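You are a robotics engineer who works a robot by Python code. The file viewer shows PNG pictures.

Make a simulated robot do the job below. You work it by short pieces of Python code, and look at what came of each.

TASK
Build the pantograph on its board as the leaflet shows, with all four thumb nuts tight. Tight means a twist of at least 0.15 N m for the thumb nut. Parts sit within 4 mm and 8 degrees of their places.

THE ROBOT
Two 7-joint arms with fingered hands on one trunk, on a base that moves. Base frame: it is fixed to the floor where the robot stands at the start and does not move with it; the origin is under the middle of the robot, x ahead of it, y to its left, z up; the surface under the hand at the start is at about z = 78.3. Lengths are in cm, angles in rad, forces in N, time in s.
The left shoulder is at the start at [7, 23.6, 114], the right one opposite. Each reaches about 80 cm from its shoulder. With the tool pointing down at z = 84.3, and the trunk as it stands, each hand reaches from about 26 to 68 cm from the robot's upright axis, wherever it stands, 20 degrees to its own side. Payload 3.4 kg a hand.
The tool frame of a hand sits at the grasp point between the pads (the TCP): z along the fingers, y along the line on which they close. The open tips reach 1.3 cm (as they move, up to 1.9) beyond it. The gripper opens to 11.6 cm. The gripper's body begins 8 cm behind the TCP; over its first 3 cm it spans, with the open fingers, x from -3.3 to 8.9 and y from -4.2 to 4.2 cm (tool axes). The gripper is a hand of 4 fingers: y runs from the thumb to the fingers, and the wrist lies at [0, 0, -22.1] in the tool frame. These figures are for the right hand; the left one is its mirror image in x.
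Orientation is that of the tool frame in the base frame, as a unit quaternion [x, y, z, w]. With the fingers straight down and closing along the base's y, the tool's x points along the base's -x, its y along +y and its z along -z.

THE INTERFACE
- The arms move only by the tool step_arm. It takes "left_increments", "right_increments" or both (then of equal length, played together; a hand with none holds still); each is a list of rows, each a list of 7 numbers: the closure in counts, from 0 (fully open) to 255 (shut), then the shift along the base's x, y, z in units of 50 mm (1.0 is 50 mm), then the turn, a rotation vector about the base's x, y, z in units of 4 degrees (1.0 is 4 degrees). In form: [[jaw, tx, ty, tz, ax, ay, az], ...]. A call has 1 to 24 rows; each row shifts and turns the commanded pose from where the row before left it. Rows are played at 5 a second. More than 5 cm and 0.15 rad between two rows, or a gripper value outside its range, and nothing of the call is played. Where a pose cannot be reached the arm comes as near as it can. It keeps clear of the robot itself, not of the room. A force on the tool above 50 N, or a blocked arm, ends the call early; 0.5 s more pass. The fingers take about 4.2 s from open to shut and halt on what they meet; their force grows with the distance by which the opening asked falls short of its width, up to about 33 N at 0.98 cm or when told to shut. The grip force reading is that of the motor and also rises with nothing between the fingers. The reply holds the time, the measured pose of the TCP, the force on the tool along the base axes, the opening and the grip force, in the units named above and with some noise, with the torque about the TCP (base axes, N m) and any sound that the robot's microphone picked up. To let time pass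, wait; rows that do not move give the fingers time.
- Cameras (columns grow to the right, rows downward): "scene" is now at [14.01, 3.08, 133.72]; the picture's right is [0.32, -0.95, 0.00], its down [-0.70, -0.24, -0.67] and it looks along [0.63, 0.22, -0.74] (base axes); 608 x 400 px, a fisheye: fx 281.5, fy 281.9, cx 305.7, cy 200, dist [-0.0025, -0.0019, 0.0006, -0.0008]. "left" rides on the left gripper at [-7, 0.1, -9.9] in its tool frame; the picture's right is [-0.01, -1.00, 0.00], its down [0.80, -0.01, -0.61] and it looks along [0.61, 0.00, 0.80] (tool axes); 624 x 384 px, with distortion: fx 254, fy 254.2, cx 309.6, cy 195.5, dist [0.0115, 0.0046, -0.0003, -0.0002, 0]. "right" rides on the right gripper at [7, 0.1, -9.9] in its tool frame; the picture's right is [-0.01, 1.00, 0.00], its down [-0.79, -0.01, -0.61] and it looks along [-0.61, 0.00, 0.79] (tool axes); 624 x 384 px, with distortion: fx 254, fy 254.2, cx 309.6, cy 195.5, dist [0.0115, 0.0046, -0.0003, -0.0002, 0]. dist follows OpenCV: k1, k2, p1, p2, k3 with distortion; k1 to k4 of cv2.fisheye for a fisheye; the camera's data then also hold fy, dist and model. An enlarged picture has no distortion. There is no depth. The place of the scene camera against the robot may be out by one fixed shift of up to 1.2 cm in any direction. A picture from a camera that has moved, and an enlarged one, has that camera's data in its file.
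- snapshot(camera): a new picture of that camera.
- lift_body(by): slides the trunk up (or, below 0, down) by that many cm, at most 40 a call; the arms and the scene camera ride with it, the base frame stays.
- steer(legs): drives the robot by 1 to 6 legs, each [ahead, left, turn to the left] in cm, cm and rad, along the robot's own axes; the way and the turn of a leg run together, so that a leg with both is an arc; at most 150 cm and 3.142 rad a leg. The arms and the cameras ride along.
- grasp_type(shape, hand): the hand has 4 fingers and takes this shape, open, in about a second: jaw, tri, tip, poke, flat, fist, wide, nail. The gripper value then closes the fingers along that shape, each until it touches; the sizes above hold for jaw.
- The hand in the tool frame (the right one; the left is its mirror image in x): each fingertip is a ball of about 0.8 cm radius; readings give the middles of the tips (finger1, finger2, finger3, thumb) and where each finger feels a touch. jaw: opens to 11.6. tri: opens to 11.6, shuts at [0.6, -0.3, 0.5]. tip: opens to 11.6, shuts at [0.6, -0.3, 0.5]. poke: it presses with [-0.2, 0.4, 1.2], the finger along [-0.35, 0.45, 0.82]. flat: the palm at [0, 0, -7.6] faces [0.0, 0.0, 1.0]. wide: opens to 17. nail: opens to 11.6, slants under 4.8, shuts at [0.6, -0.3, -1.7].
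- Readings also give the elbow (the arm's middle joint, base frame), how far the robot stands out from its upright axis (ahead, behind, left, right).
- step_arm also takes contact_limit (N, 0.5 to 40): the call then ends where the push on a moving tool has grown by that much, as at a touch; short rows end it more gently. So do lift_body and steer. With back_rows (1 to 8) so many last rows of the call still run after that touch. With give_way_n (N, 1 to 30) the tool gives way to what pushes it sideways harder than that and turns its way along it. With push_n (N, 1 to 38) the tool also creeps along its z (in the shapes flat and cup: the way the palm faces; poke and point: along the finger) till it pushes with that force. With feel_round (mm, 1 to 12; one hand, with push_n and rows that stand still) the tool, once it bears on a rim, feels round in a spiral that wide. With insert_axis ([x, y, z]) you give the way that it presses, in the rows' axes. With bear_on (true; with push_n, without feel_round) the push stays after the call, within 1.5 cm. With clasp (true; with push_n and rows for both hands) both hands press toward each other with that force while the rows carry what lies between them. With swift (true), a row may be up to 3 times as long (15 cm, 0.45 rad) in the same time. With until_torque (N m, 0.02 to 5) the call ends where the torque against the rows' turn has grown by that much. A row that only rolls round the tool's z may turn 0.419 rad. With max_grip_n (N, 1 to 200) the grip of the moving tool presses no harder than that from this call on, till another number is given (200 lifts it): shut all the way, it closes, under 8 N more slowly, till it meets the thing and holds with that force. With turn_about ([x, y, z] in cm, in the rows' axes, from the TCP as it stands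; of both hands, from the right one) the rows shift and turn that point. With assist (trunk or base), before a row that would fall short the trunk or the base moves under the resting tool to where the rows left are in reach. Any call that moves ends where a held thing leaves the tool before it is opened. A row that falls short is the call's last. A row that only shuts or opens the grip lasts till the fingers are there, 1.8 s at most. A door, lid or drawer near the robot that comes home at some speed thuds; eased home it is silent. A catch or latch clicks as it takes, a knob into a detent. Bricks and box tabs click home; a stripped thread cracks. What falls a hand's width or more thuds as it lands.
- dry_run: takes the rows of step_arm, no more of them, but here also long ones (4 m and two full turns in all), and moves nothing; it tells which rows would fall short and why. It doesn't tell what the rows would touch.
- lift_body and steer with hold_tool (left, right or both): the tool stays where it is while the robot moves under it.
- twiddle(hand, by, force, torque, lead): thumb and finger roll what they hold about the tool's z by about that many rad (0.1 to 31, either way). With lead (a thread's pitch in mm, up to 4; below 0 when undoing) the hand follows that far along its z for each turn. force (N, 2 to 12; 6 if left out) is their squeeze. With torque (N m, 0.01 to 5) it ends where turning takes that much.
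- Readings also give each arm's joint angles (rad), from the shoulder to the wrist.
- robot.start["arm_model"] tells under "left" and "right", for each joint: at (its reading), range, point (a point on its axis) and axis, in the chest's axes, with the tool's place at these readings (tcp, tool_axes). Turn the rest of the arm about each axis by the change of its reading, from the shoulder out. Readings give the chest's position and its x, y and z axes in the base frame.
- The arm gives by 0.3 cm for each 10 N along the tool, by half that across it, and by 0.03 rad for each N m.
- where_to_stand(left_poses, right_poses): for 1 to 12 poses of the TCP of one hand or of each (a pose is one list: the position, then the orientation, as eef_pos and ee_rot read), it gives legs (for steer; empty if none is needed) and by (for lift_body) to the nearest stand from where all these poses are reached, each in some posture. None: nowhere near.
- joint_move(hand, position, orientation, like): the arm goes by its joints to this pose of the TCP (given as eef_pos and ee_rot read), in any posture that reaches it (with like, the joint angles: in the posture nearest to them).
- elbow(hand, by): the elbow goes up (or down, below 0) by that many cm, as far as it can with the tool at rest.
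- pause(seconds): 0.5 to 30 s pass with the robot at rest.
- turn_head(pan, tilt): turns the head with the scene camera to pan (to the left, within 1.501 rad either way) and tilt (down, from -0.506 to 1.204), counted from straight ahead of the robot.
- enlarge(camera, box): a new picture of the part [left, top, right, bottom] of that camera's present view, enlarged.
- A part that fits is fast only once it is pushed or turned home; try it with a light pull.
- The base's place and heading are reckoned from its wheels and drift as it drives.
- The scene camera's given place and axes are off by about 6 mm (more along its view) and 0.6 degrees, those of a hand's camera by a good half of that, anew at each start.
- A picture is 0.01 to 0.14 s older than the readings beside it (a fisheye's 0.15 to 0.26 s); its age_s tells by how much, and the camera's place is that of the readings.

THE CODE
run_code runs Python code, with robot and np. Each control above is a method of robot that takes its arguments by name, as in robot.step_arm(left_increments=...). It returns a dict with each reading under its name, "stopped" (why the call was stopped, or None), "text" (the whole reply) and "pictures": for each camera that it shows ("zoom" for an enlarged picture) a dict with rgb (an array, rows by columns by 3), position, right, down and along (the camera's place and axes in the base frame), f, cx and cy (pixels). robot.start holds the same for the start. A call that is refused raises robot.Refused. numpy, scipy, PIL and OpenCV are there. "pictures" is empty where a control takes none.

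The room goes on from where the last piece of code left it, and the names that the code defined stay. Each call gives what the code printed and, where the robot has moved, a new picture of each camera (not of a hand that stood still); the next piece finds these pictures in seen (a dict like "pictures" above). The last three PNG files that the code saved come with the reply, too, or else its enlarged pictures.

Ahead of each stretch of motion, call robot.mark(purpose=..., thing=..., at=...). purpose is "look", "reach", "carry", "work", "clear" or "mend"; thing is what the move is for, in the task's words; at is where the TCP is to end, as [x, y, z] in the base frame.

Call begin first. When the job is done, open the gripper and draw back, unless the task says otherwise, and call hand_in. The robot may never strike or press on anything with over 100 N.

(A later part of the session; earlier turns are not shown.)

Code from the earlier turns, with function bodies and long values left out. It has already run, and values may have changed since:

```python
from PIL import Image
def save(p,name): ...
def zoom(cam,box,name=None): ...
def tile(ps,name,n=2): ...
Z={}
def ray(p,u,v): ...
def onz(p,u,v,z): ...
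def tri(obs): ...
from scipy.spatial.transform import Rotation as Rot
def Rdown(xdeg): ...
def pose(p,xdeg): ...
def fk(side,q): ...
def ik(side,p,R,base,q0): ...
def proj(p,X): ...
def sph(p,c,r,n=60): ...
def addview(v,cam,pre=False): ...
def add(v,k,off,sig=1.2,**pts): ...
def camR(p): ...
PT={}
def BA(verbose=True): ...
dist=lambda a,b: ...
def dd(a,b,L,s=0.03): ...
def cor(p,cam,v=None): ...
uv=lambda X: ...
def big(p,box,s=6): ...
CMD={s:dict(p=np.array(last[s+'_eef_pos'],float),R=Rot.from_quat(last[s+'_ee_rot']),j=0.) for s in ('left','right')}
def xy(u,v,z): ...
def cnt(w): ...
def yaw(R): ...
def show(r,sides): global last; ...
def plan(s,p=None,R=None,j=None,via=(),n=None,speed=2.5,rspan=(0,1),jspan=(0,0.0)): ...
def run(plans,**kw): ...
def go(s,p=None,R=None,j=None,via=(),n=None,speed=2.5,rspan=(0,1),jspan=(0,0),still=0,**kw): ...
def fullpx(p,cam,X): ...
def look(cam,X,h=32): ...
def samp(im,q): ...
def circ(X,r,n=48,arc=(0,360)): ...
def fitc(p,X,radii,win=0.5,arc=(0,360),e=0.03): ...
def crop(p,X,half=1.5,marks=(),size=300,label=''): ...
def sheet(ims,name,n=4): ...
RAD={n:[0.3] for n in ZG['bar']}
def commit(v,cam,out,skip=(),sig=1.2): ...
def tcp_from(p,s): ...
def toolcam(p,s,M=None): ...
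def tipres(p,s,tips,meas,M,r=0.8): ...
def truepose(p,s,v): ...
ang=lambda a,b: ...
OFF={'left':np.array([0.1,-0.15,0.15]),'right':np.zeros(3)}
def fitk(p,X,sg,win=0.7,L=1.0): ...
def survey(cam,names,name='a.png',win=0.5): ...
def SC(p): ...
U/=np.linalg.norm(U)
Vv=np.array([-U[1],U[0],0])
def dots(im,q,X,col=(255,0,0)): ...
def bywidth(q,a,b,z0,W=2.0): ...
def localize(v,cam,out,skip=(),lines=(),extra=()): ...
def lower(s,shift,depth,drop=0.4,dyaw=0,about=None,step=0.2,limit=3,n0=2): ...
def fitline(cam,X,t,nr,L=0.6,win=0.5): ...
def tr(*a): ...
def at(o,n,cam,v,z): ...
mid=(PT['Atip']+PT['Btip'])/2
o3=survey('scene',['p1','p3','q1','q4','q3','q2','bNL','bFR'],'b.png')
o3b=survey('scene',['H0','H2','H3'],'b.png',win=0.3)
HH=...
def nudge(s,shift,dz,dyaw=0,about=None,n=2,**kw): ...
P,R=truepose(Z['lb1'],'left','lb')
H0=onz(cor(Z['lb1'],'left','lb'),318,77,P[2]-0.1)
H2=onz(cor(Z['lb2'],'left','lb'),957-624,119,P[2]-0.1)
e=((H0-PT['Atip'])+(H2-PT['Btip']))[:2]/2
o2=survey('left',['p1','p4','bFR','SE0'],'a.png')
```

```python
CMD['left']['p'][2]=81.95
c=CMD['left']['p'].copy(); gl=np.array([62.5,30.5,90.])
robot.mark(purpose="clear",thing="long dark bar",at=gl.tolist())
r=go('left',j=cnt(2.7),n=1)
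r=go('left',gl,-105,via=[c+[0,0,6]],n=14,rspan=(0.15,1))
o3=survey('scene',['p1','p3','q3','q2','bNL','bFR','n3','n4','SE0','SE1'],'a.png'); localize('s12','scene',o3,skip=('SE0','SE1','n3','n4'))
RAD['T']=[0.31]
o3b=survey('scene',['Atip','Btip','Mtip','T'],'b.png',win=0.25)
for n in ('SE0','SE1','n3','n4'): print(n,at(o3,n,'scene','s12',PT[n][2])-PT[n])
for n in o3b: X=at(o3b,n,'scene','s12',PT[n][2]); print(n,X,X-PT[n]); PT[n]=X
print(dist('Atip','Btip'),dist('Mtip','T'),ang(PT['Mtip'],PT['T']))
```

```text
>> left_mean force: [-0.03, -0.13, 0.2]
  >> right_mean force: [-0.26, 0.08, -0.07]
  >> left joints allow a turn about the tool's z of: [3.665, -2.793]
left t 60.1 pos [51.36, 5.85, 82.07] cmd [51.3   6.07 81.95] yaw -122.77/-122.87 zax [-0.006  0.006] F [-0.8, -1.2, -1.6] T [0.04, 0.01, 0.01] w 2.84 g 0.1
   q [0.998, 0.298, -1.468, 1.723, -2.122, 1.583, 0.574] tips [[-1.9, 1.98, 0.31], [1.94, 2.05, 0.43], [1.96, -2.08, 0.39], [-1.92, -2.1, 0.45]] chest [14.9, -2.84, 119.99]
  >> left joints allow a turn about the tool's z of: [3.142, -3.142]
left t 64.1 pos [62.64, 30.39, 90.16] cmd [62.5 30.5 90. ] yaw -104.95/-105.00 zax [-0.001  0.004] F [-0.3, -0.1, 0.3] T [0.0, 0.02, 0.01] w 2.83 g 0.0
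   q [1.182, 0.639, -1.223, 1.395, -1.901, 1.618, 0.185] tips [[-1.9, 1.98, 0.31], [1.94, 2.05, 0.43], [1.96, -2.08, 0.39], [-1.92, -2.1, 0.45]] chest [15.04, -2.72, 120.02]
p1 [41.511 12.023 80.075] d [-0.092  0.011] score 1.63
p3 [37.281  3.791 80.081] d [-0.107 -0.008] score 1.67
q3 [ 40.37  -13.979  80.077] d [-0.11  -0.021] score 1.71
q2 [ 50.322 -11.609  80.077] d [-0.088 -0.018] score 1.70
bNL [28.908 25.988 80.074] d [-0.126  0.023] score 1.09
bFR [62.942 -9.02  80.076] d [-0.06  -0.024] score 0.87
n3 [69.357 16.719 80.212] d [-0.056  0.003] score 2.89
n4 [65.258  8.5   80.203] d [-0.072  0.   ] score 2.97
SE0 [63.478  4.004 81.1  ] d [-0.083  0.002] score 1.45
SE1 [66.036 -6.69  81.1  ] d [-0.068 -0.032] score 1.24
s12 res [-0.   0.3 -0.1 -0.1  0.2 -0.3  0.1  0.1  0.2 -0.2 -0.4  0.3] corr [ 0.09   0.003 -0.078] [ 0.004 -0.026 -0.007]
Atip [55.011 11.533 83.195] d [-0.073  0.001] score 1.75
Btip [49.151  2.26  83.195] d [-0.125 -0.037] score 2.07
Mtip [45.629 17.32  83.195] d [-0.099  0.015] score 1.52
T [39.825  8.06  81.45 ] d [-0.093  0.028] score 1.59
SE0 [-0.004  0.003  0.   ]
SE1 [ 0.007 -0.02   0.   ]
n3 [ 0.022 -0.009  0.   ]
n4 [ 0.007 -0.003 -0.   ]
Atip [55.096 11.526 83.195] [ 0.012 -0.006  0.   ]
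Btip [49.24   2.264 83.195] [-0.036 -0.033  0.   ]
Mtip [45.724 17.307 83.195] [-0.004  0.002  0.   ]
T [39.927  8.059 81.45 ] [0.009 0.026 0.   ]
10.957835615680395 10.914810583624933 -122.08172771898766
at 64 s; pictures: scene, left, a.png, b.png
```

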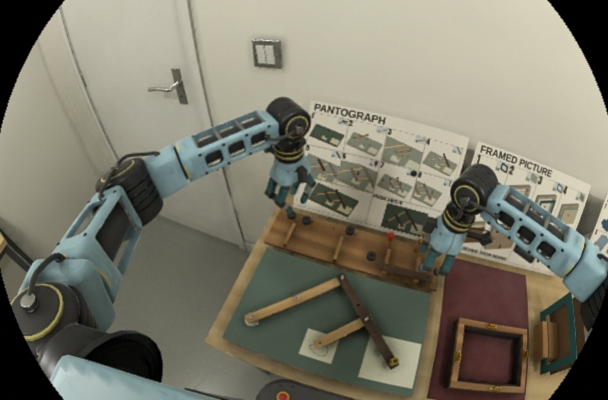

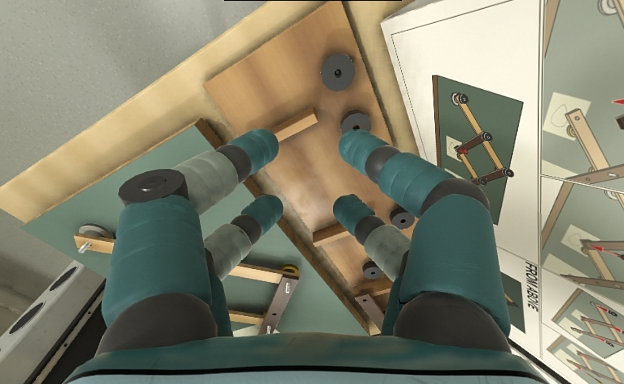

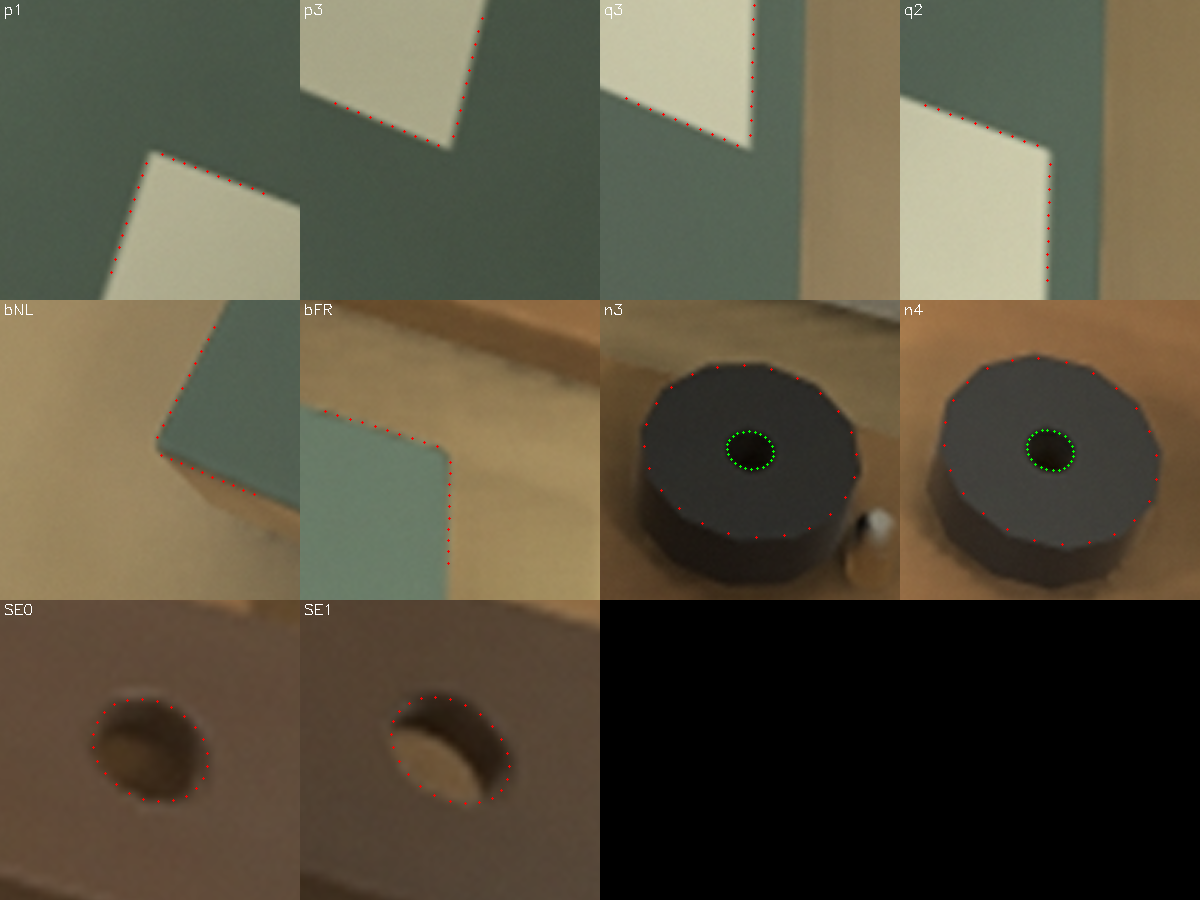

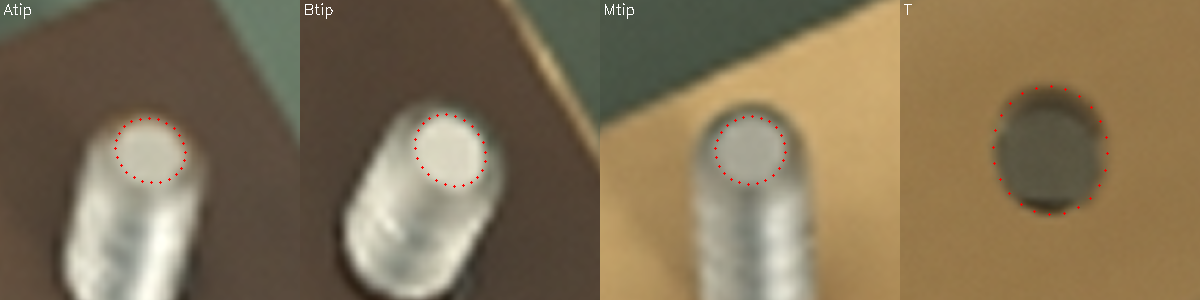

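```python
dS=PT['SE1']-PT['SE0'];dS/=np.linalg.norm(dS);aS=ang(0*dS,dS);nS=np.array([-dS[1],dS[0],0])
OFF['right']=np.array([-0.2,-0.1,0.02])
gp=PT['SE0']+4.8*dS+[0,0,0.17]-OFF['right']
robot.mark(purpose="reach",thing="short dark bar",at=gp.round(1).tolist())
r=go('right',gp,aS,via=[gp+[0,0,3.5]],n=9,contact_limit=5)
for n in ('SE0','SE1'): RAD[n]=[0.315]
o1=survey('right',['SE0','SE1','n4','n3','n2','Atip'],'a.png')
localize('r8','right',o1,skip=('n3',)); P,R=truepose(o1['SE0'][0],'right','r8'); print(P-CMD['right']['p'],R.inv().apply(PT['SE0']-P),R.inv().apply(PT['SE1']-P))
```

```text
>> right joints allow a turn about the tool's z of: [2.094, -4.014]
right t 68.1 pos [64.66, -0.72, 81.45] cmd [64.88 -0.57 81.25] yaw -76.60/-76.58 zax [-0.004  0.001] F [0.3, 0.4, -0.3] T [-0.04, 0.0, 0.02] w 3.37 g 0.1
   q [1.23, 0.476, -1.613, 1.456, -1.854, 1.34, 1.028] tips [[1.87, 2.46, 0.38], [-1.81, 2.41, 0.35], [-1.83, -2.41, 0.41], [1.9, -2.41, 0.38]] chest [15.04, -2.7, 120.02]
SE0 [63.562  4.103 81.1  ] d [0.001 0.1  ] score 2.17
SE1 [66.146 -6.668 81.1  ] d [ 0.041 -0.01 ] score 1.26
n4 [65.338  8.618 80.203] d [0.008 0.119] score 3.44
n3 [69.399 16.883 80.212] d [-0.013  0.167] score 1.17
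n2 [66.396 27.995 80.197] d [ 0.248 -0.275] score 0.57
Atip [54.578 11.025 83.195] d [-0.518 -0.501] score 0.81
r8 res [  0.2  -0.9   0.2   0.1  -0.3  -1.6   8.6   1.1 -38.6   7.5] corr [ 0.009 -0.052 -0.185] [ 0.402  0.295 -0.077]
[-0.116 -0.004  0.024] [-4.724  0.1    0.221] [6.236 0.108 0.113]
at 68 s; pictures: scene, right, a.png
```

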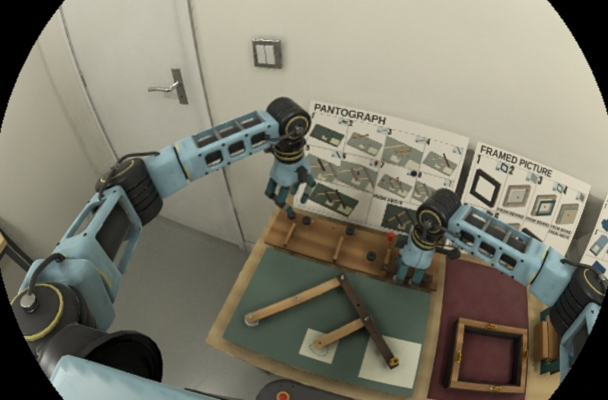

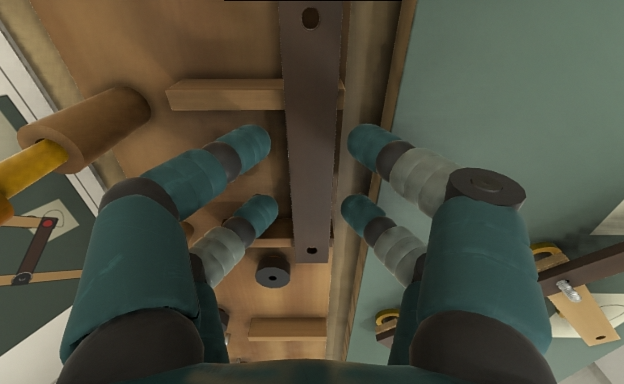

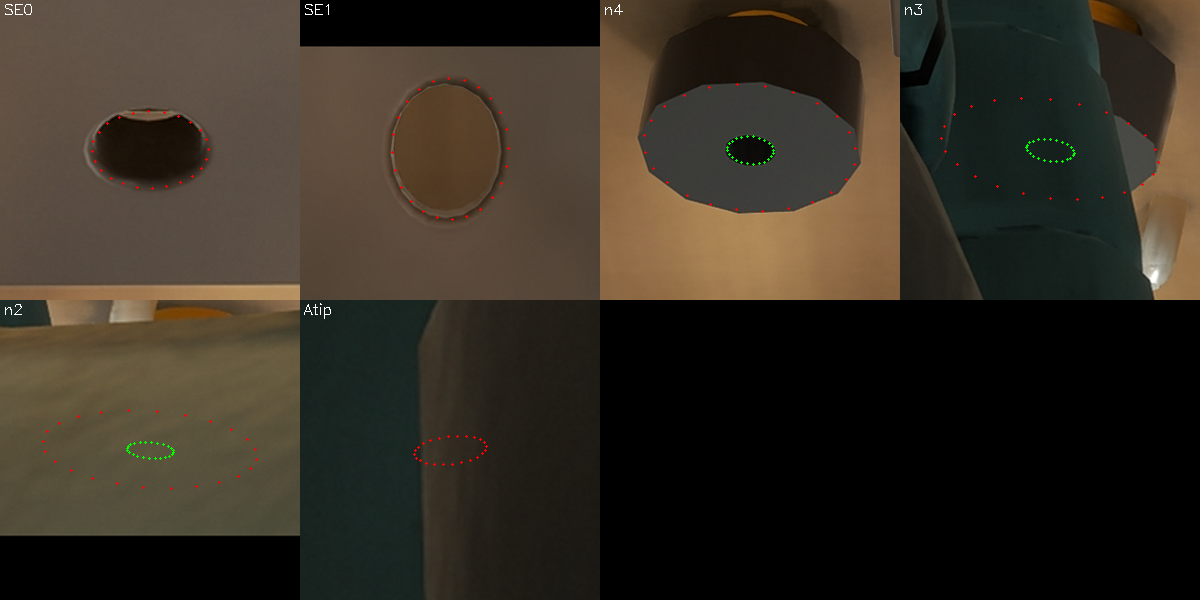

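```python
localize('r8','right',o1,skip=('n2','Atip','n3')); P,R=truepose(o1['SE0'][0],'right','r8'); a,b=R.inv().apply(PT['SE0']-P),R.inv().apply(PT['SE1']-P); print(P-CMD['right']['p'],a,b)
dz=(a[2]+b[2])/2-0.15; dy=(a[1]+b[1])/2
assert abs(dz)<0.3
r=go('right',CMD['right']['p']+[0,0,-dz]-dy*nS,j=cnt(1.2),n=1,still=3,max_grip_n=16)
Z['r91']=zoom('right',[257,0,361,64]);Z['r92']=zoom('right',[257,215,361,279]);tile([Z['r91'],Z['r92']],'a.png')
```

```text
r8 res [ 0.1 -0.3  0.2  0.1 -0.4  0.2] corr [-0.043  0.014 -0.096] [ 0.    -0.006 -0.07 ]
[-0.117 -0.007  0.056] [-4.729  0.098  0.215] [6.232 0.108 0.196]
  >> left_mean force: [0.05, 0.05, 0.2]
  >> right_mean force: [0.07, -0.16, 0.18]
  >> right_touch: [[1.9, 1.1, 0.42], [-1.93, 1.09, 0.4], [-1.95, -1.02, 0.43], [1.93, -0.92, 0.25]]
  >> right joints allow a turn about the tool's z of: [2.443, -4.014]
right t 69.4 pos [64.68, -0.68, 81.23] cmd [64.78 -0.59 81.19] yaw -76.60/-76.58 zax [-0.005  0.004] F [0.0, -1.0, 0.3] T [0.05, -0.01, 0.0] w 1.88 g 15.4
   q [1.229, 0.48, -1.614, 1.461, -1.855, 1.339, 1.031] tips [[1.9, 1.55, 0.4], [-1.83, 1.48, 0.38], [-1.9, -1.5, 0.36], [1.95, -1.56, 0.37]] chest [15.04, -2.7, 120.02]
at 69 s; pictures: scene, right, a.png
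```

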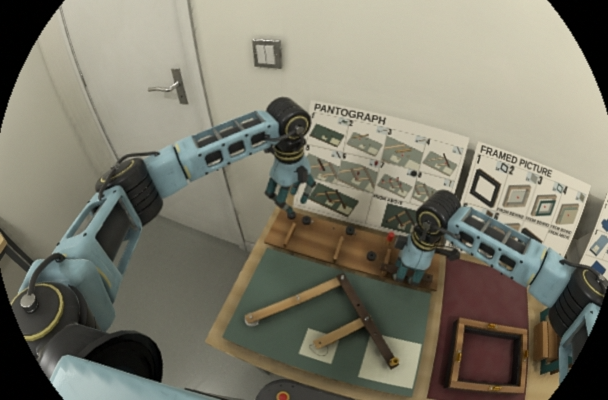

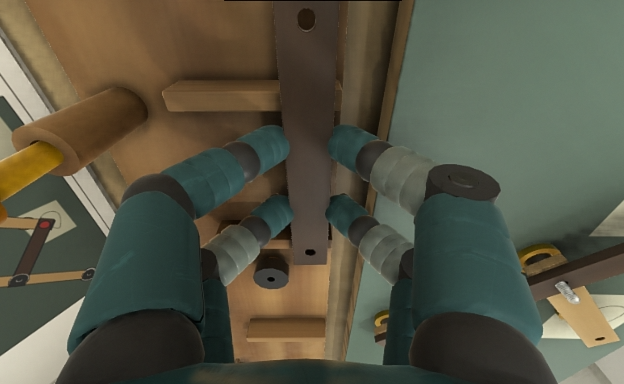

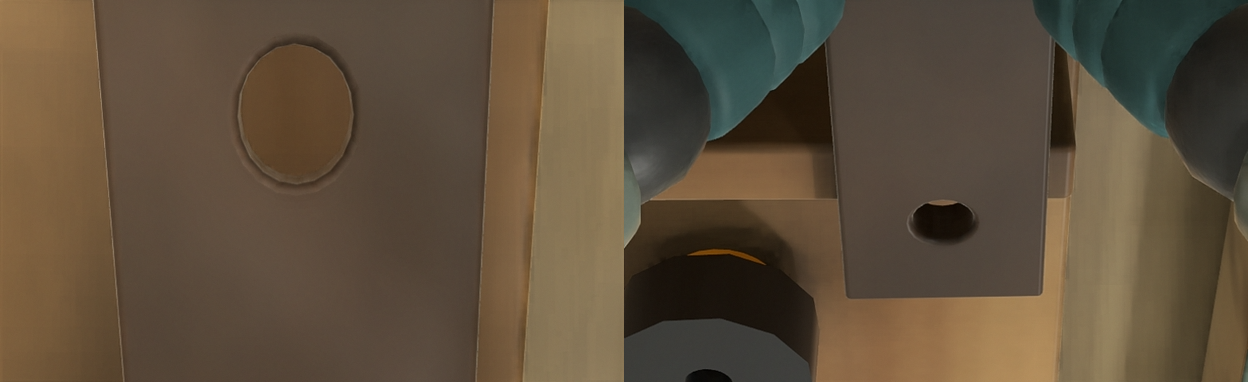

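```python
h1=onz(toolcam(Z['r91'],'right'),296,115,0.13); h0=onz(toolcam(Z['r92'],'right'),943-624,221,0.13); print(h0,h1,np.linalg.norm(h0-h1),ang(h0,h1))
Rt=Rdown(ang(PT['Mtip'],PT['T'])+ang(h0,h1))
OFF['right']=np.array([-0.18,-0.12,0.06])
mid=(PT['Mtip']+PT['T'])/2
tp=np.r_[mid[:2],84.4]-Rt.apply((h0+h1)/2)-OFF['right']; print(tp)
c=CMD['right']['p']
kw=dict(via=[c+[0,0,5],tp+[0,0,2.2]],n=16,rspan=(0.2,0.9))
print(robot.dry_run(right_increments=plan('right',tp,Rt,**kw)[0])['text'])
robot.mark(purpose="carry",thing="short dark bar",at=(tp-[0,0,2.5]).round(1).tolist())
r=go('right',tp,Rt,**kw)
Z['ra1']=zoom('right',[257,0,361,64]);Z['ra2']=zoom('right',[257,215,361,279]);tile([Z['ra1'],Z['ra2']],'b.png')
Z['t26']=zoom('scene',[270,275,350,365],'c.png')
o1=survey('right',['p1','p2','p4','bFL','Atip','Btip','Otip','n1','n2','n3'],'a.png')
```

```text
[-4.762 -0.003  0.13 ] [ 6.201 -0.045  0.13 ] 10.962172751830773 -0.2156983130342641
[43.37  13.424 84.47 ]
every row is in reach
right fingertips at the last pose, as now bent (base frame): [[40.9, 12.5, 84.1], [42.9, 15.7, 84.1], [45.4, 14.1, 84.1], [43.4, 10.9, 84.2]]
  >> right_touch: [[1.93, 1.05, 0.36], [-1.86, 0.91, 0.37], [-1.93, -0.99, 0.4], [1.96, -0.97, 0.35]]
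  >> right joints allow a turn about the tool's z of: [0.873, -5.585]
right t 73.1 pos [43.04, 13.38, 84.64] cmd [43.37 13.42 84.47] yaw -122.20/-122.30 zax [0.001 0.003] F [0.1, -0.4, 0.7] T [0.01, 0.02, -0.02] w 1.88 g 16.0
   q [1.134, 0.033, -1.62, 1.696, -2.014, 1.564, 2.484] tips [[1.9, 1.55, 0.4], [-1.83, 1.48, 0.38], [-1.9, -1.5, 0.36], [1.95, -1.56, 0.37]] chest [14.94, -2.72, 119.99]
p1 [40.837 11.883 80.075] d [-0.766 -0.13 ] score 0.83
p4 [35.777 10.676 80.08 ] d [0.016 0.055] score 1.38
bFL [53.419 31.895 80.067] d [0.128 0.092] score 1.39
Atip [55.589 11.045 83.195] d [ 0.493 -0.481] score 0.35
Otip [36.068 23.715 82.695] d [-0.3    0.561] score 0.49
n1 [65.657 32.799 80.209] d [0.185 0.13 ] score 3.15
n2 [66.449 27.904 80.197] d [ 0.301 -0.366] score 0.98
n3 [69.98  16.452 80.212] d [ 0.568 -0.263] score 0.71
at 73 s; pictures: scene, right, b.png, c.png, a.png
```

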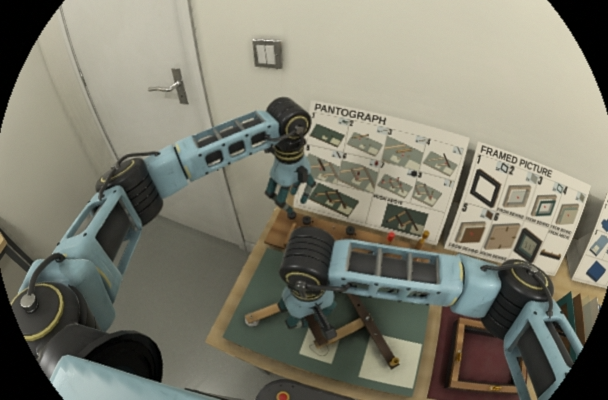

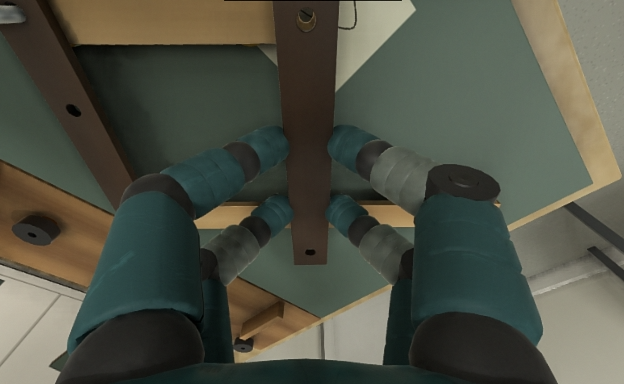

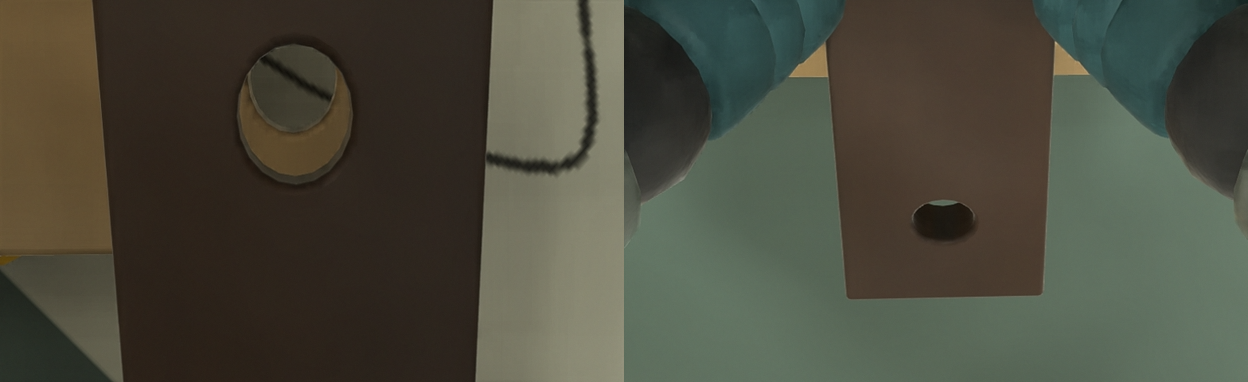

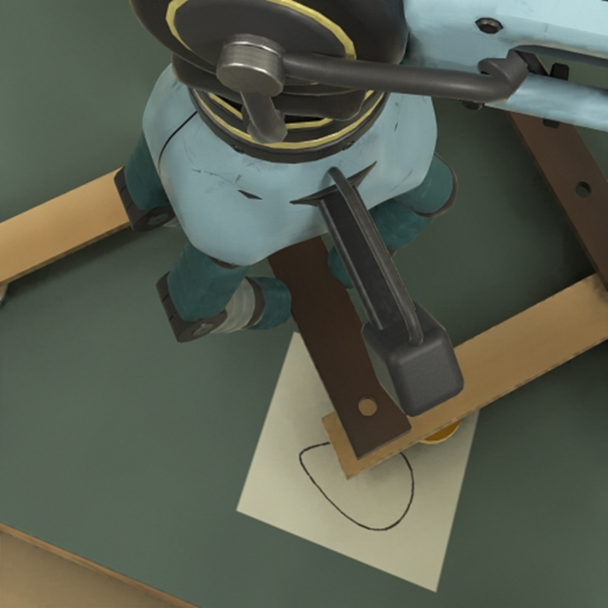

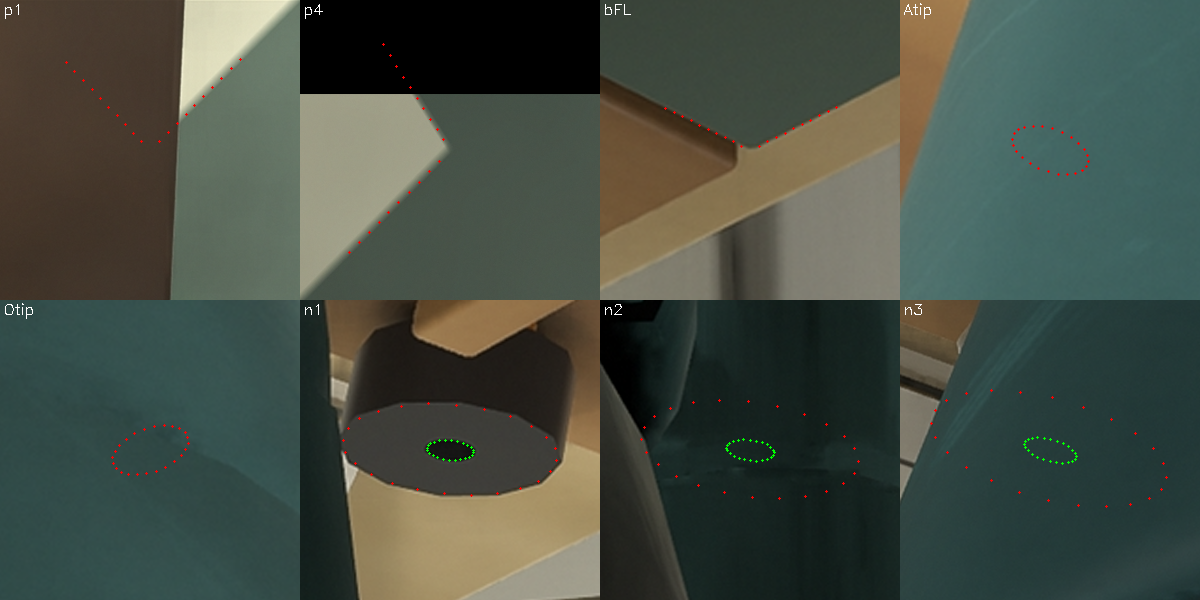

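```python
o1=survey('right',['p4','bFL','n1','n4','bNL'],'a.png'); localize('ra','right',o1)
P,R=truepose(Z['ra1'],'right','ra'); print(P,yaw(R),R.as_matrix()[:,2],P-CMD['right']['p'])
H1=onz(cor(Z['ra1'],'right','ra'),295,115,P[2]-0.16);H0=onz(cor(Z['ra2'],'right','ra'),943.5-624,221,P[2]-0.16)
Tm=onz(cor(Z['ra1'],'right','ra'),293,77,81.47)
print('T seen',Tm,PT['T']); print(H0-PT['Mtip'],H1-PT['T'],np.linalg.norm(H0-H1),ang(H0,H1),ang(PT['Mtip'],PT['T']))
```

```text
p4 [35.777 10.675 80.08 ] d [0.016 0.054] score 1.37
bFL [53.419 31.894 80.067] d [0.128 0.091] score 1.40
n1 [65.657 32.799 80.209] d [0.185 0.13 ] score 3.16
n4 [65.492  8.501 80.203] d [0.162 0.002] score 3.03
bNL [29.082 26.028 80.074] d [0.048 0.063] score 1.91
ra res [-0.3 -0.   0.8 -0.1 -0.3 -0.1  0.  -0.1  0.2  0.2] corr [ 0.003 -0.046 -0.032] [0.019 0.094 0.095]
[43.134 13.403 84.61 ] -122.06414221416006 [-0.001  0.001 -1.   ] [-0.235 -0.021  0.14 ]
T seen [39.9    8.045 81.47 ] [39.927  8.059 81.45 ]
[-0.043  0.164  1.255] [-0.041  0.064  3.   ] 10.99815840252464 -121.7963505129609 -122.08172771898766
at 73 s; pictures: a.png
```

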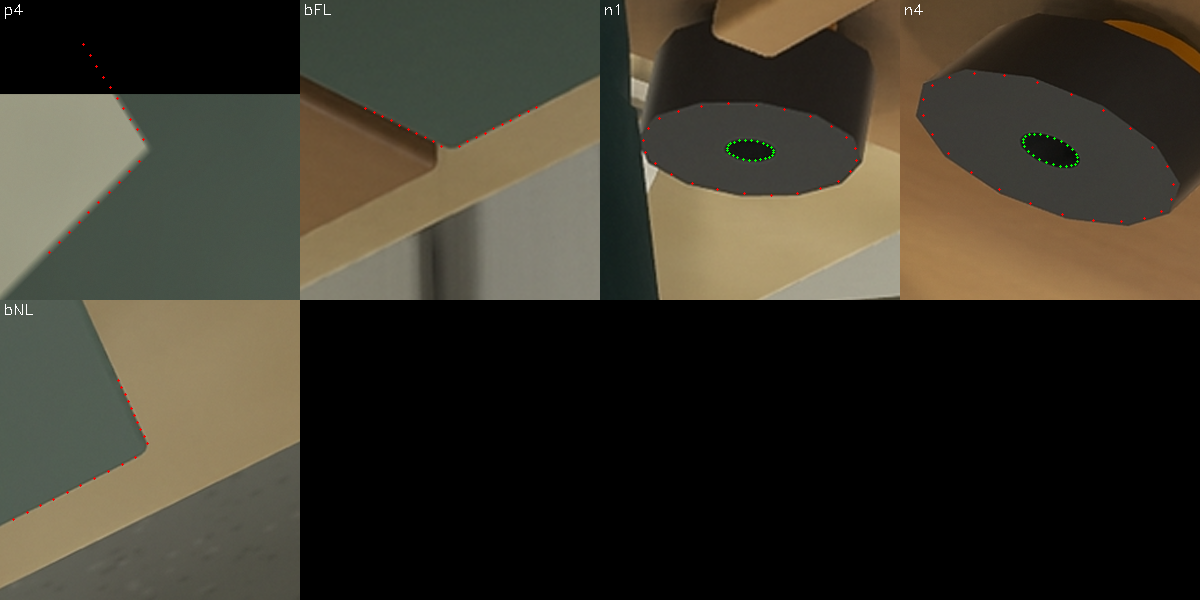

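```python
r=lower('right',[0.06,-0.125],2.15,drop=0.5,dyaw=-0.3,about=H0,limit=3)
Z['rb1']=zoom('right',[257,0,361,64]);Z['rb2']=zoom('right',[257,225,361,289]);tile([Z['rb1'],Z['rb2']],'b.png')
o1=survey('right',['p4','bFL','n4','bNL'],'a.png'); localize('rb','right',o1)
P,R=truepose(Z['rb1'],'right','rb'); print(P,yaw(R),R.as_matrix()[:,2],P-CMD['right']['p'])
```

```text
>> right_touch: [[1.99, 0.96, 0.41], [-1.94, 0.97, 0.48], [-1.99, -1.06, 0.42], [1.86, -1.03, 0.45]]
  >> right joints allow a turn about the tool's z of: [0.873, -5.585]
right t 75.7 pos [43.23, 13.19, 82.43] cmd [43.41 13.31 82.32] yaw -122.51/-122.60 zax [-0.003  0.001] F [-1.2, -0.2, -0.4] T [0.01, 0.0, 0.03] w 1.84 g 16.2
   q [1.105, 0.037, -1.653, 1.662, -2.047, 1.522, 2.471] tips [[1.9, 1.55, 0.4], [-1.83, 1.48, 0.38], [-1.9, -1.5, 0.36], [1.94, -1.48, 0.41]] chest [14.93, -2.71, 119.99]
p4 [35.751 10.541 80.08 ] d [-0.01 -0.08] score 1.43
bFL [53.41  31.775 80.067] d [ 0.119 -0.029] score 1.28
n4 [65.476  8.365 80.203] d [ 0.146 -0.134] score 2.83
rb res [-0.1  0.1  0.7  0.  -0.1 -0.1] corr [-0.008  0.097 -0.064] [ 0.025 -0.004  0.087]
[43.28  13.248 82.44 ] -122.4874530960305 [-0.002  0.    -1.   ] [-0.129 -0.063  0.12 ]
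at 76 s; pictures: scene, right, b.png, a.png
```

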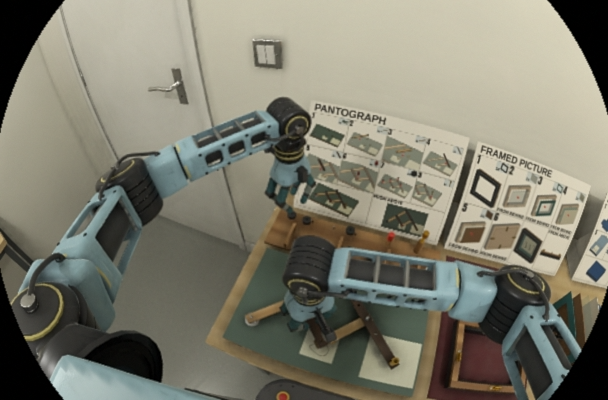

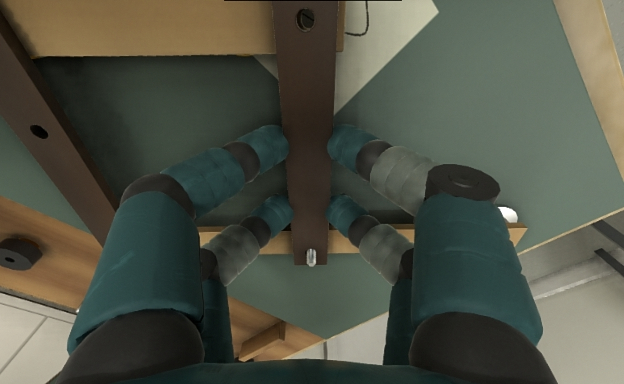

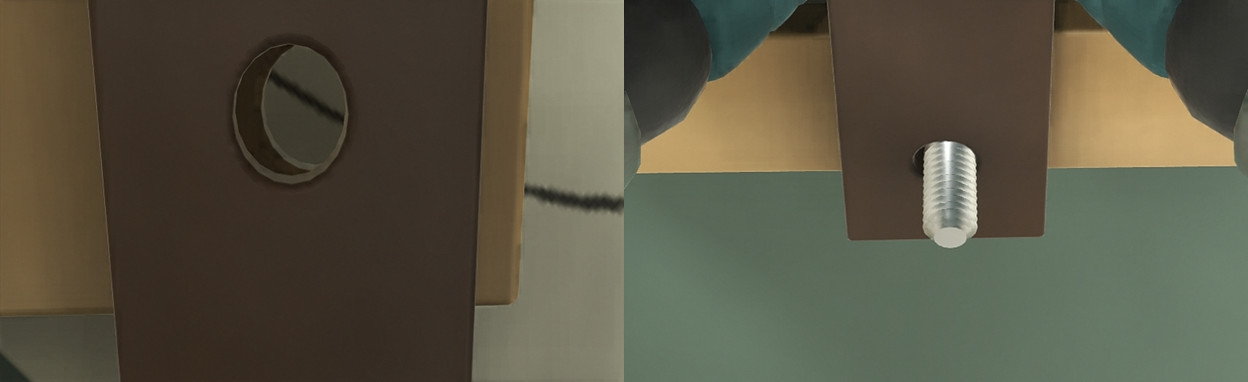

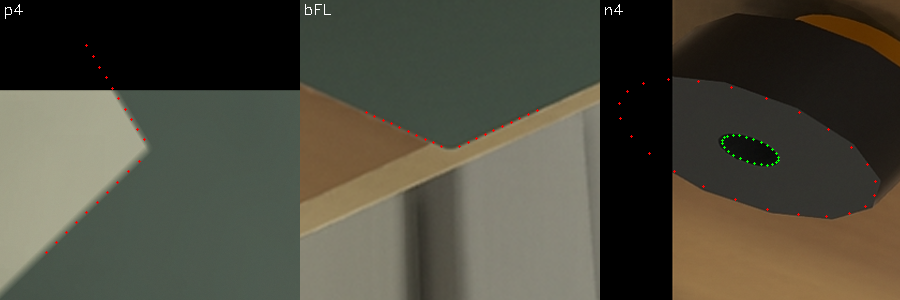

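```python
yT=CMD['right']['R'].apply([0,1,0])
r=nudge('right',0.13*yT,-0.38,n=2)
Z['rc1']=zoom('right',[257,0,361,64]);Z['rc2']=zoom('right',[257,225,361,289]);tile([Z['rc1'],Z['rc2']],'b.png')
o1=survey('right',['p4','bFL','n4'],'a.png'); localize('rc','right',o1)
P,R=truepose(Z['rc1'],'right','rc'); print(P,yaw(R),R.as_matrix()[:,2],P-CMD['right']['p'])
```

```text
>> right_touch: [[1.86, 1.03, 0.41], [-1.91, 0.92, 0.35], [-1.87, -0.9, 0.41], [1.93, -1.0, 0.34]]
  >> right joints allow a turn about the tool's z of: [0.873, -5.585]
right t 76.5 pos [43.14, 13.49, 82.26] cmd [43.3  13.38 81.94] yaw -122.77/-122.60 zax [-0.001  0.002] F [1.3, -1.0, 3.9] T [0.05, 0.0, -0.05] w 1.85 g 15.9
   q [1.1, 0.03, -1.656, 1.651, -2.053, 1.515, 2.47] tips [[1.9, 1.55, 0.4], [-1.83, 1.48, 0.38], [-1.9, -1.5, 0.36], [1.91, -1.67, 0.38]] chest [14.91, -2.77, 120.0]
p4 [35.713 10.599 80.08 ] d [-0.048 -0.022] score 1.27
bFL [53.235 31.689 80.067] d [-0.056 -0.114] score 1.29
n4 [65.287  8.449 80.203] d [-0.043 -0.051] score 3.07
rc res [-0.1 -0.   0.4  0.3 -0.  -0.2] corr [ 0.046  0.013 -0.008] [ 0.072 -0.014  0.055]
[43.209 13.389 82.105] -122.56522583300634 [ 0.     0.002 -1.   ] [-0.09   0.008  0.165]
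at 76 s; pictures: scene, right, b.png, a.png
```

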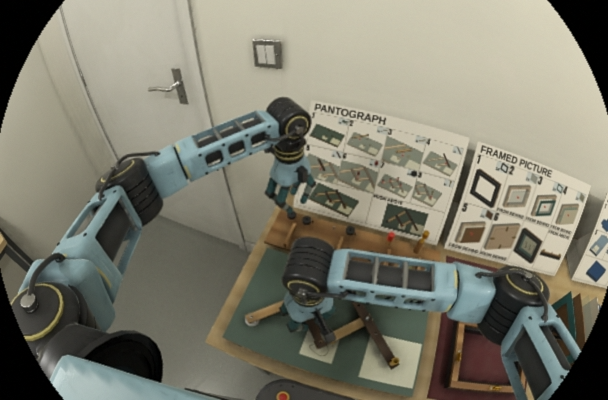

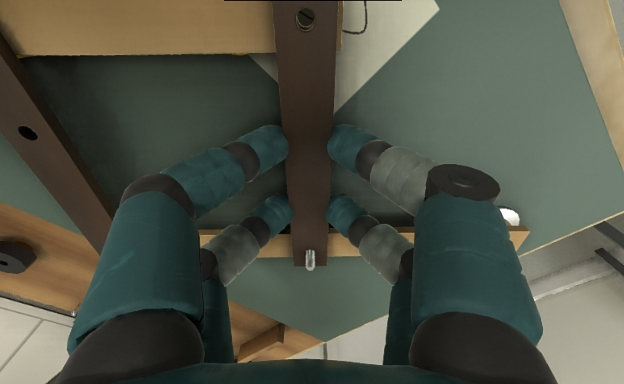

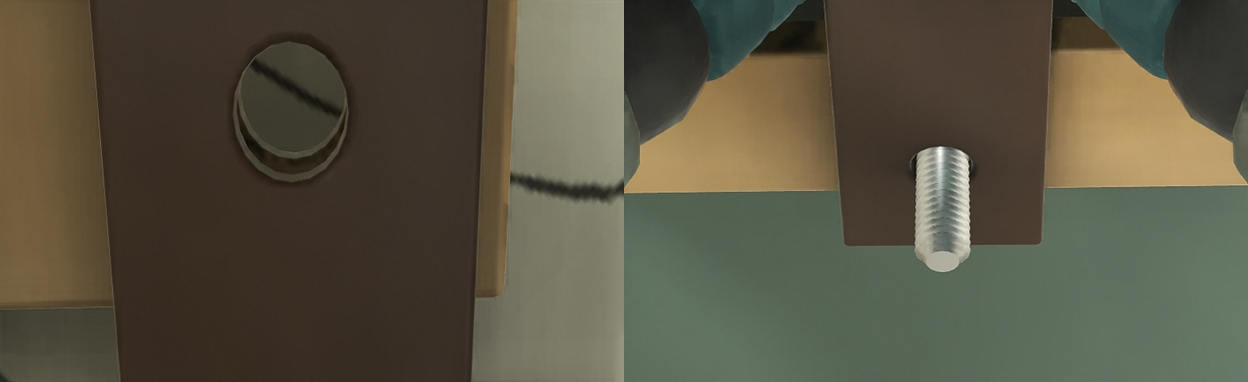

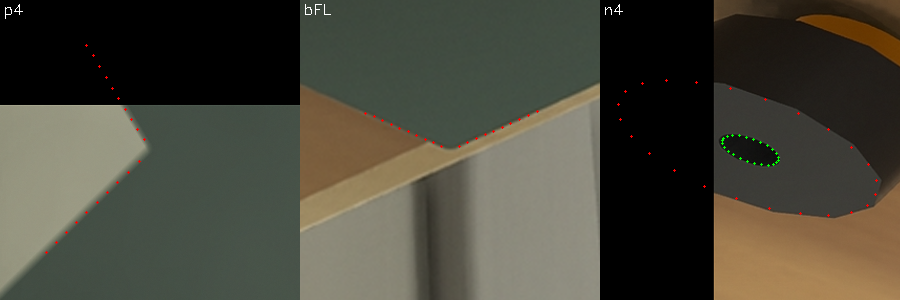

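```python
robot.mark(purpose="clear",thing="short dark bar",at=(CMD['right']['p']+[0,0,6]).round(1).tolist())
r=go('right',j=cnt(2.8),n=1)
Z['rd1']=zoom('right',[257,0,361,64]);Z['rd2']=zoom('right',[257,225,361,289]);tile([Z['rd1'],Z['rd2']],'b.png')
Z['ld']=zoom('left',[330,0,500,130],'a.png')
```

```text
>> left_mean force: [-0.12, 0.1, 0.05]
  >> right_mean force: [0.26, -0.13, 0.96]
  >> right joints allow a turn about the tool's z of: [0.873, -5.585]
right t 78.7 pos [43.17, 13.5, 82.28] cmd [43.3  13.38 81.94] yaw -122.61/-122.60 zax [-0.001  0.002] F [0.3, 0.8, 0.7] T [-0.03, -0.01, -0.02] w 2.76 g 0.1
   q [1.1, 0.031, -1.656, 1.651, -2.051, 1.517, 2.47] tips [[1.93, 2.23, 0.52], [-1.93, 2.09, 0.33], [-1.89, -2.21, 0.56], [1.91, -2.17, 0.51]] chest [14.93, -2.71, 119.99]
at 79 s; pictures: scene, right, b.png, a.png
```

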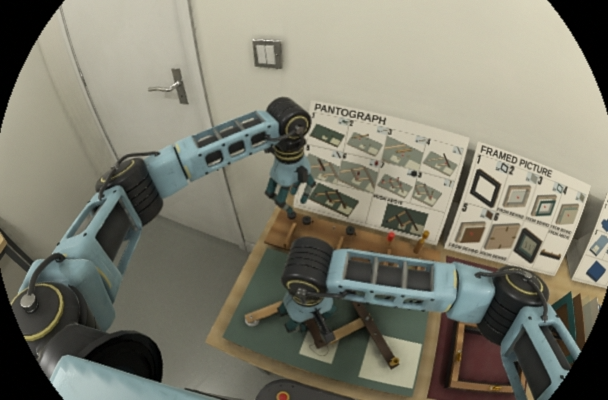

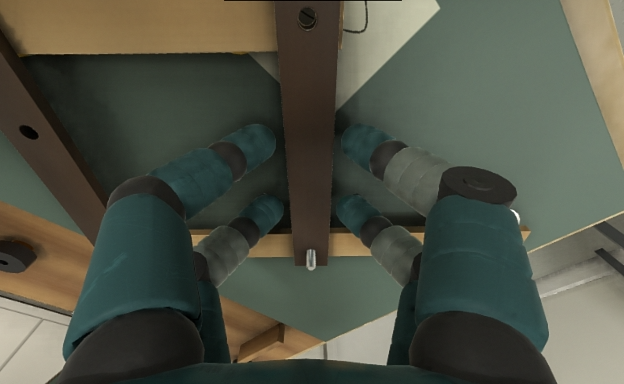

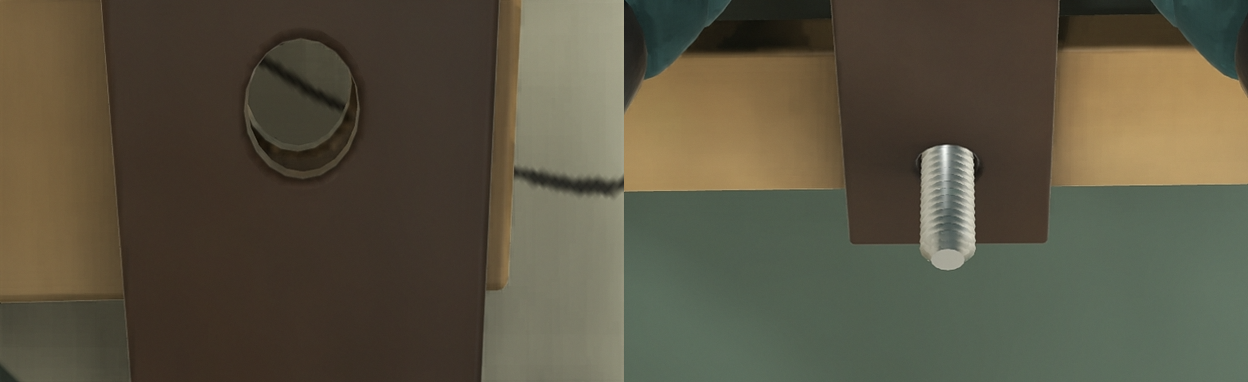

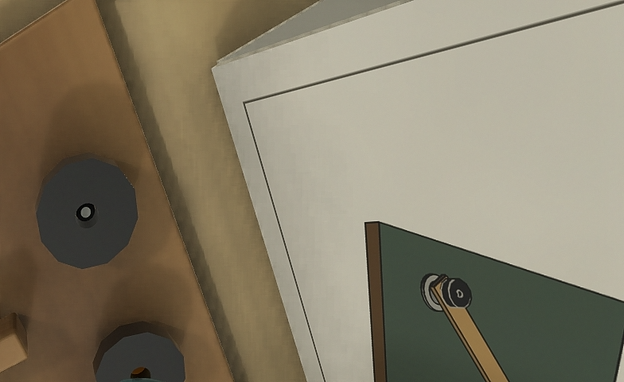

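```python
r=go('right',CMD['right']['p']+[1.0,-0.2,7],via=[CMD['right']['p']+[0,0,4]],n=5)
robot.mark(purpose="reach",thing="red tracer pin",at=(PT['red']-[0,0,0.4]).round(1).tolist())
r=robot.grasp_type(shape='tip',hand='right'); CMD['right']['j']=0.; show(r,['right'])
Z['t27']=zoom('scene',[265,255,365,365],'c.png')
```

```text
>> right joints allow a turn about the tool's z of: [0.698, -5.411]
right t 80.1 pos [44.0, 13.38, 89.1] cmd [44.3  13.18 88.94] yaw -122.61/-122.60 zax [-0.001  0.002] F [0.1, 0.0, -0.1] T [-0.03, -0.03, 0.01] w 2.73 g 0.0
   q [1.196, 0.047, -1.538, 1.74, -1.941, 1.644, 2.489] tips [[1.93, 2.23, 0.52], [-1.96, 2.25, 0.38], [-1.89, -2.21, 0.56], [1.91, -2.17, 0.51]] chest [14.94, -2.72, 119.99]
right t 81.0 pos [44.0, 13.39, 89.08] cmd [44.3  13.18 88.94] yaw -122.61/-122.60 zax [-0.001  0.002] F [0.8, 0.1, -0.1] T [0.01, -0.02, 0.04] w 11.52 g 0.0
   q [1.196, 0.045, -1.538, 1.74, -1.941, 1.644, 2.487] tips [[1.85, 6.31, 0.51], [-1.87, 6.48, 0.47], [-1.9, -6.38, 0.47], [1.86, -6.47, 0.49]] chest [14.94, -2.72, 119.99]
at 81 s; pictures: scene, right, c.png
```

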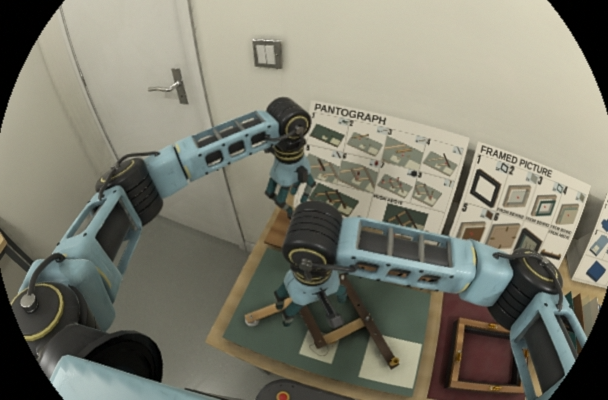

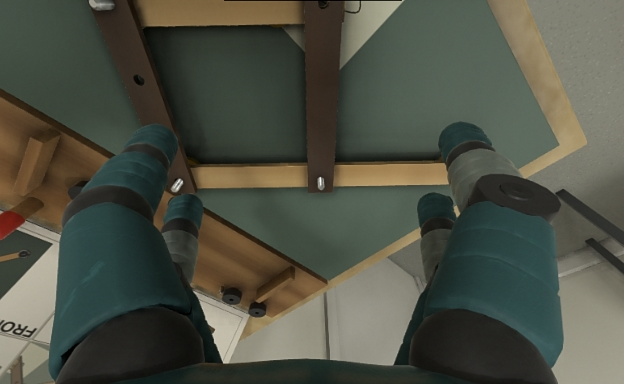

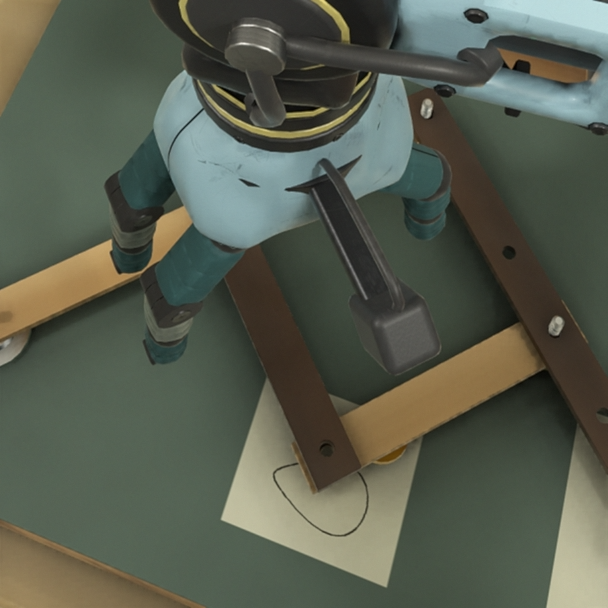

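```python
Rt=Rdown(-90); PIN={'right':np.array([0.6,-0.3,0.5]),'left':np.array([-0.6,-0.3,0.5])}
OFF['right']=np.array([-0.12,-0.05,0.05])
gp=np.r_[PT['red'][:2],88.5]-Rt.apply(PIN['right'])-OFF['right']
r=go('right',gp,Rt,j=cnt(3.2),via=[(gp+CMD['right']['p'])/2+[0,0,1.5]],n=16)
print(r['text'])
o1=survey('right',['n4','n3','n2','n1','Atip','Btip','bFL','red'],'a.png')
Z['t28']=zoom('scene',[360,180,440,260],'c.png')
```

```text
>> right joints allow a turn about the tool's z of: [1.92, -4.014]
right t 84.8 pos [71.27, 6.95, 89.17] cmd [71.54  7.05 88.95] yaw -89.68/-90.00 zax [-0.001  0.001] F [-0.7, -0.2, -1.2] T [0.0, 0.0, -0.01] w 3.13 g 0.1
   q [1.349, 0.117, -1.468, 0.916, -1.794, 1.494, 1.038] tips [[1.87, 2.41, 0.46], [-1.93, 2.34, 0.5], [-1.93, -2.25, 0.38], [1.88, -2.39, 0.58]] chest [14.98, -2.83, 120.04]
clock: 84.8
left_eef_pos: [62.61, 30.43, 90.1]
left_ee_rot: [-0.609, 0.793, 0.001, 0.001]
left_wrist_force: [0.7, -0.3, 0.4]
left_torque: [-0.01, -0.04, 0.02]
left_grip_width: 2.83
left_grasp_force: 0.1
left_shape: jaw
left_fingertips: [[-1.9, 1.98, 0.31], [1.94, 2.05, 0.43], [1.96, -2.08, 0.39], [-1.92, -2.1, 0.45]]
left_joint angles: [1.182, 0.641, -1.223, 1.396, -1.901, 1.618, 0.187]
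left_elbow: [33.72, 40.64, 111.8]
right_eef_pos: [71.27, 6.95, 89.17]
right_ee_rot: [0.709, -0.705, -0.001, 0.0]
right_wrist_force: [-0.7, -0.2, -1.2]
right_torque: [0.0, 0.0, -0.01]
right_grip_width: 3.13
right_grasp_force: 0.1
right_shape: tip
right_fingertips: [[1.87, 2.41, 0.46], [-1.93, 2.34, 0.5], [-1.93, -2.25, 0.38], [1.88, -2.39, 0.58]]
right_joint angles: [1.349, 0.117, -1.468, 0.916, -1.794, 1.494, 1.038]
right_elbow: [53.39, -17.91, 114.63]
right joints allow a turn about the tool's z of: [1.92, -4.014]
trunk travel left (down, up): [-70.7, 23.3]
robot x, y, heading: [14.41, -3.15, 0.251]
stands out: [64.0, 26.3, 45.3, 30.8]
chest position: [14.98, -2.83, 120.04]
chest axes: [[0.9699, 0.2433, -0.0036], [-0.2433, 0.9699, -0.0007], [0.0033, 0.0015, 1.0]]
head pan, tilt: [0.328, 0.834]
n4 [65.293  8.469 80.203] d [-0.037 -0.031] score 1.88
n3 [69.401 16.71  80.212] d [-0.011 -0.006] score 3.35
n2 [66.086 28.251 80.197] d [-0.062 -0.019] score 3.18
n1 [65.429 32.654 80.209] d [-0.043 -0.015] score 3.29
Atip [55.057 11.608 83.195] d [-0.04   0.082] score 2.81
bFL [52.598 32.519 80.067] d [-0.693  0.715] score 0.21
red [71.787  6.473 82.993] d [0.071 0.07 ] score 1.22
at 85 s; pictures: scene, right, a.png, c.png
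```

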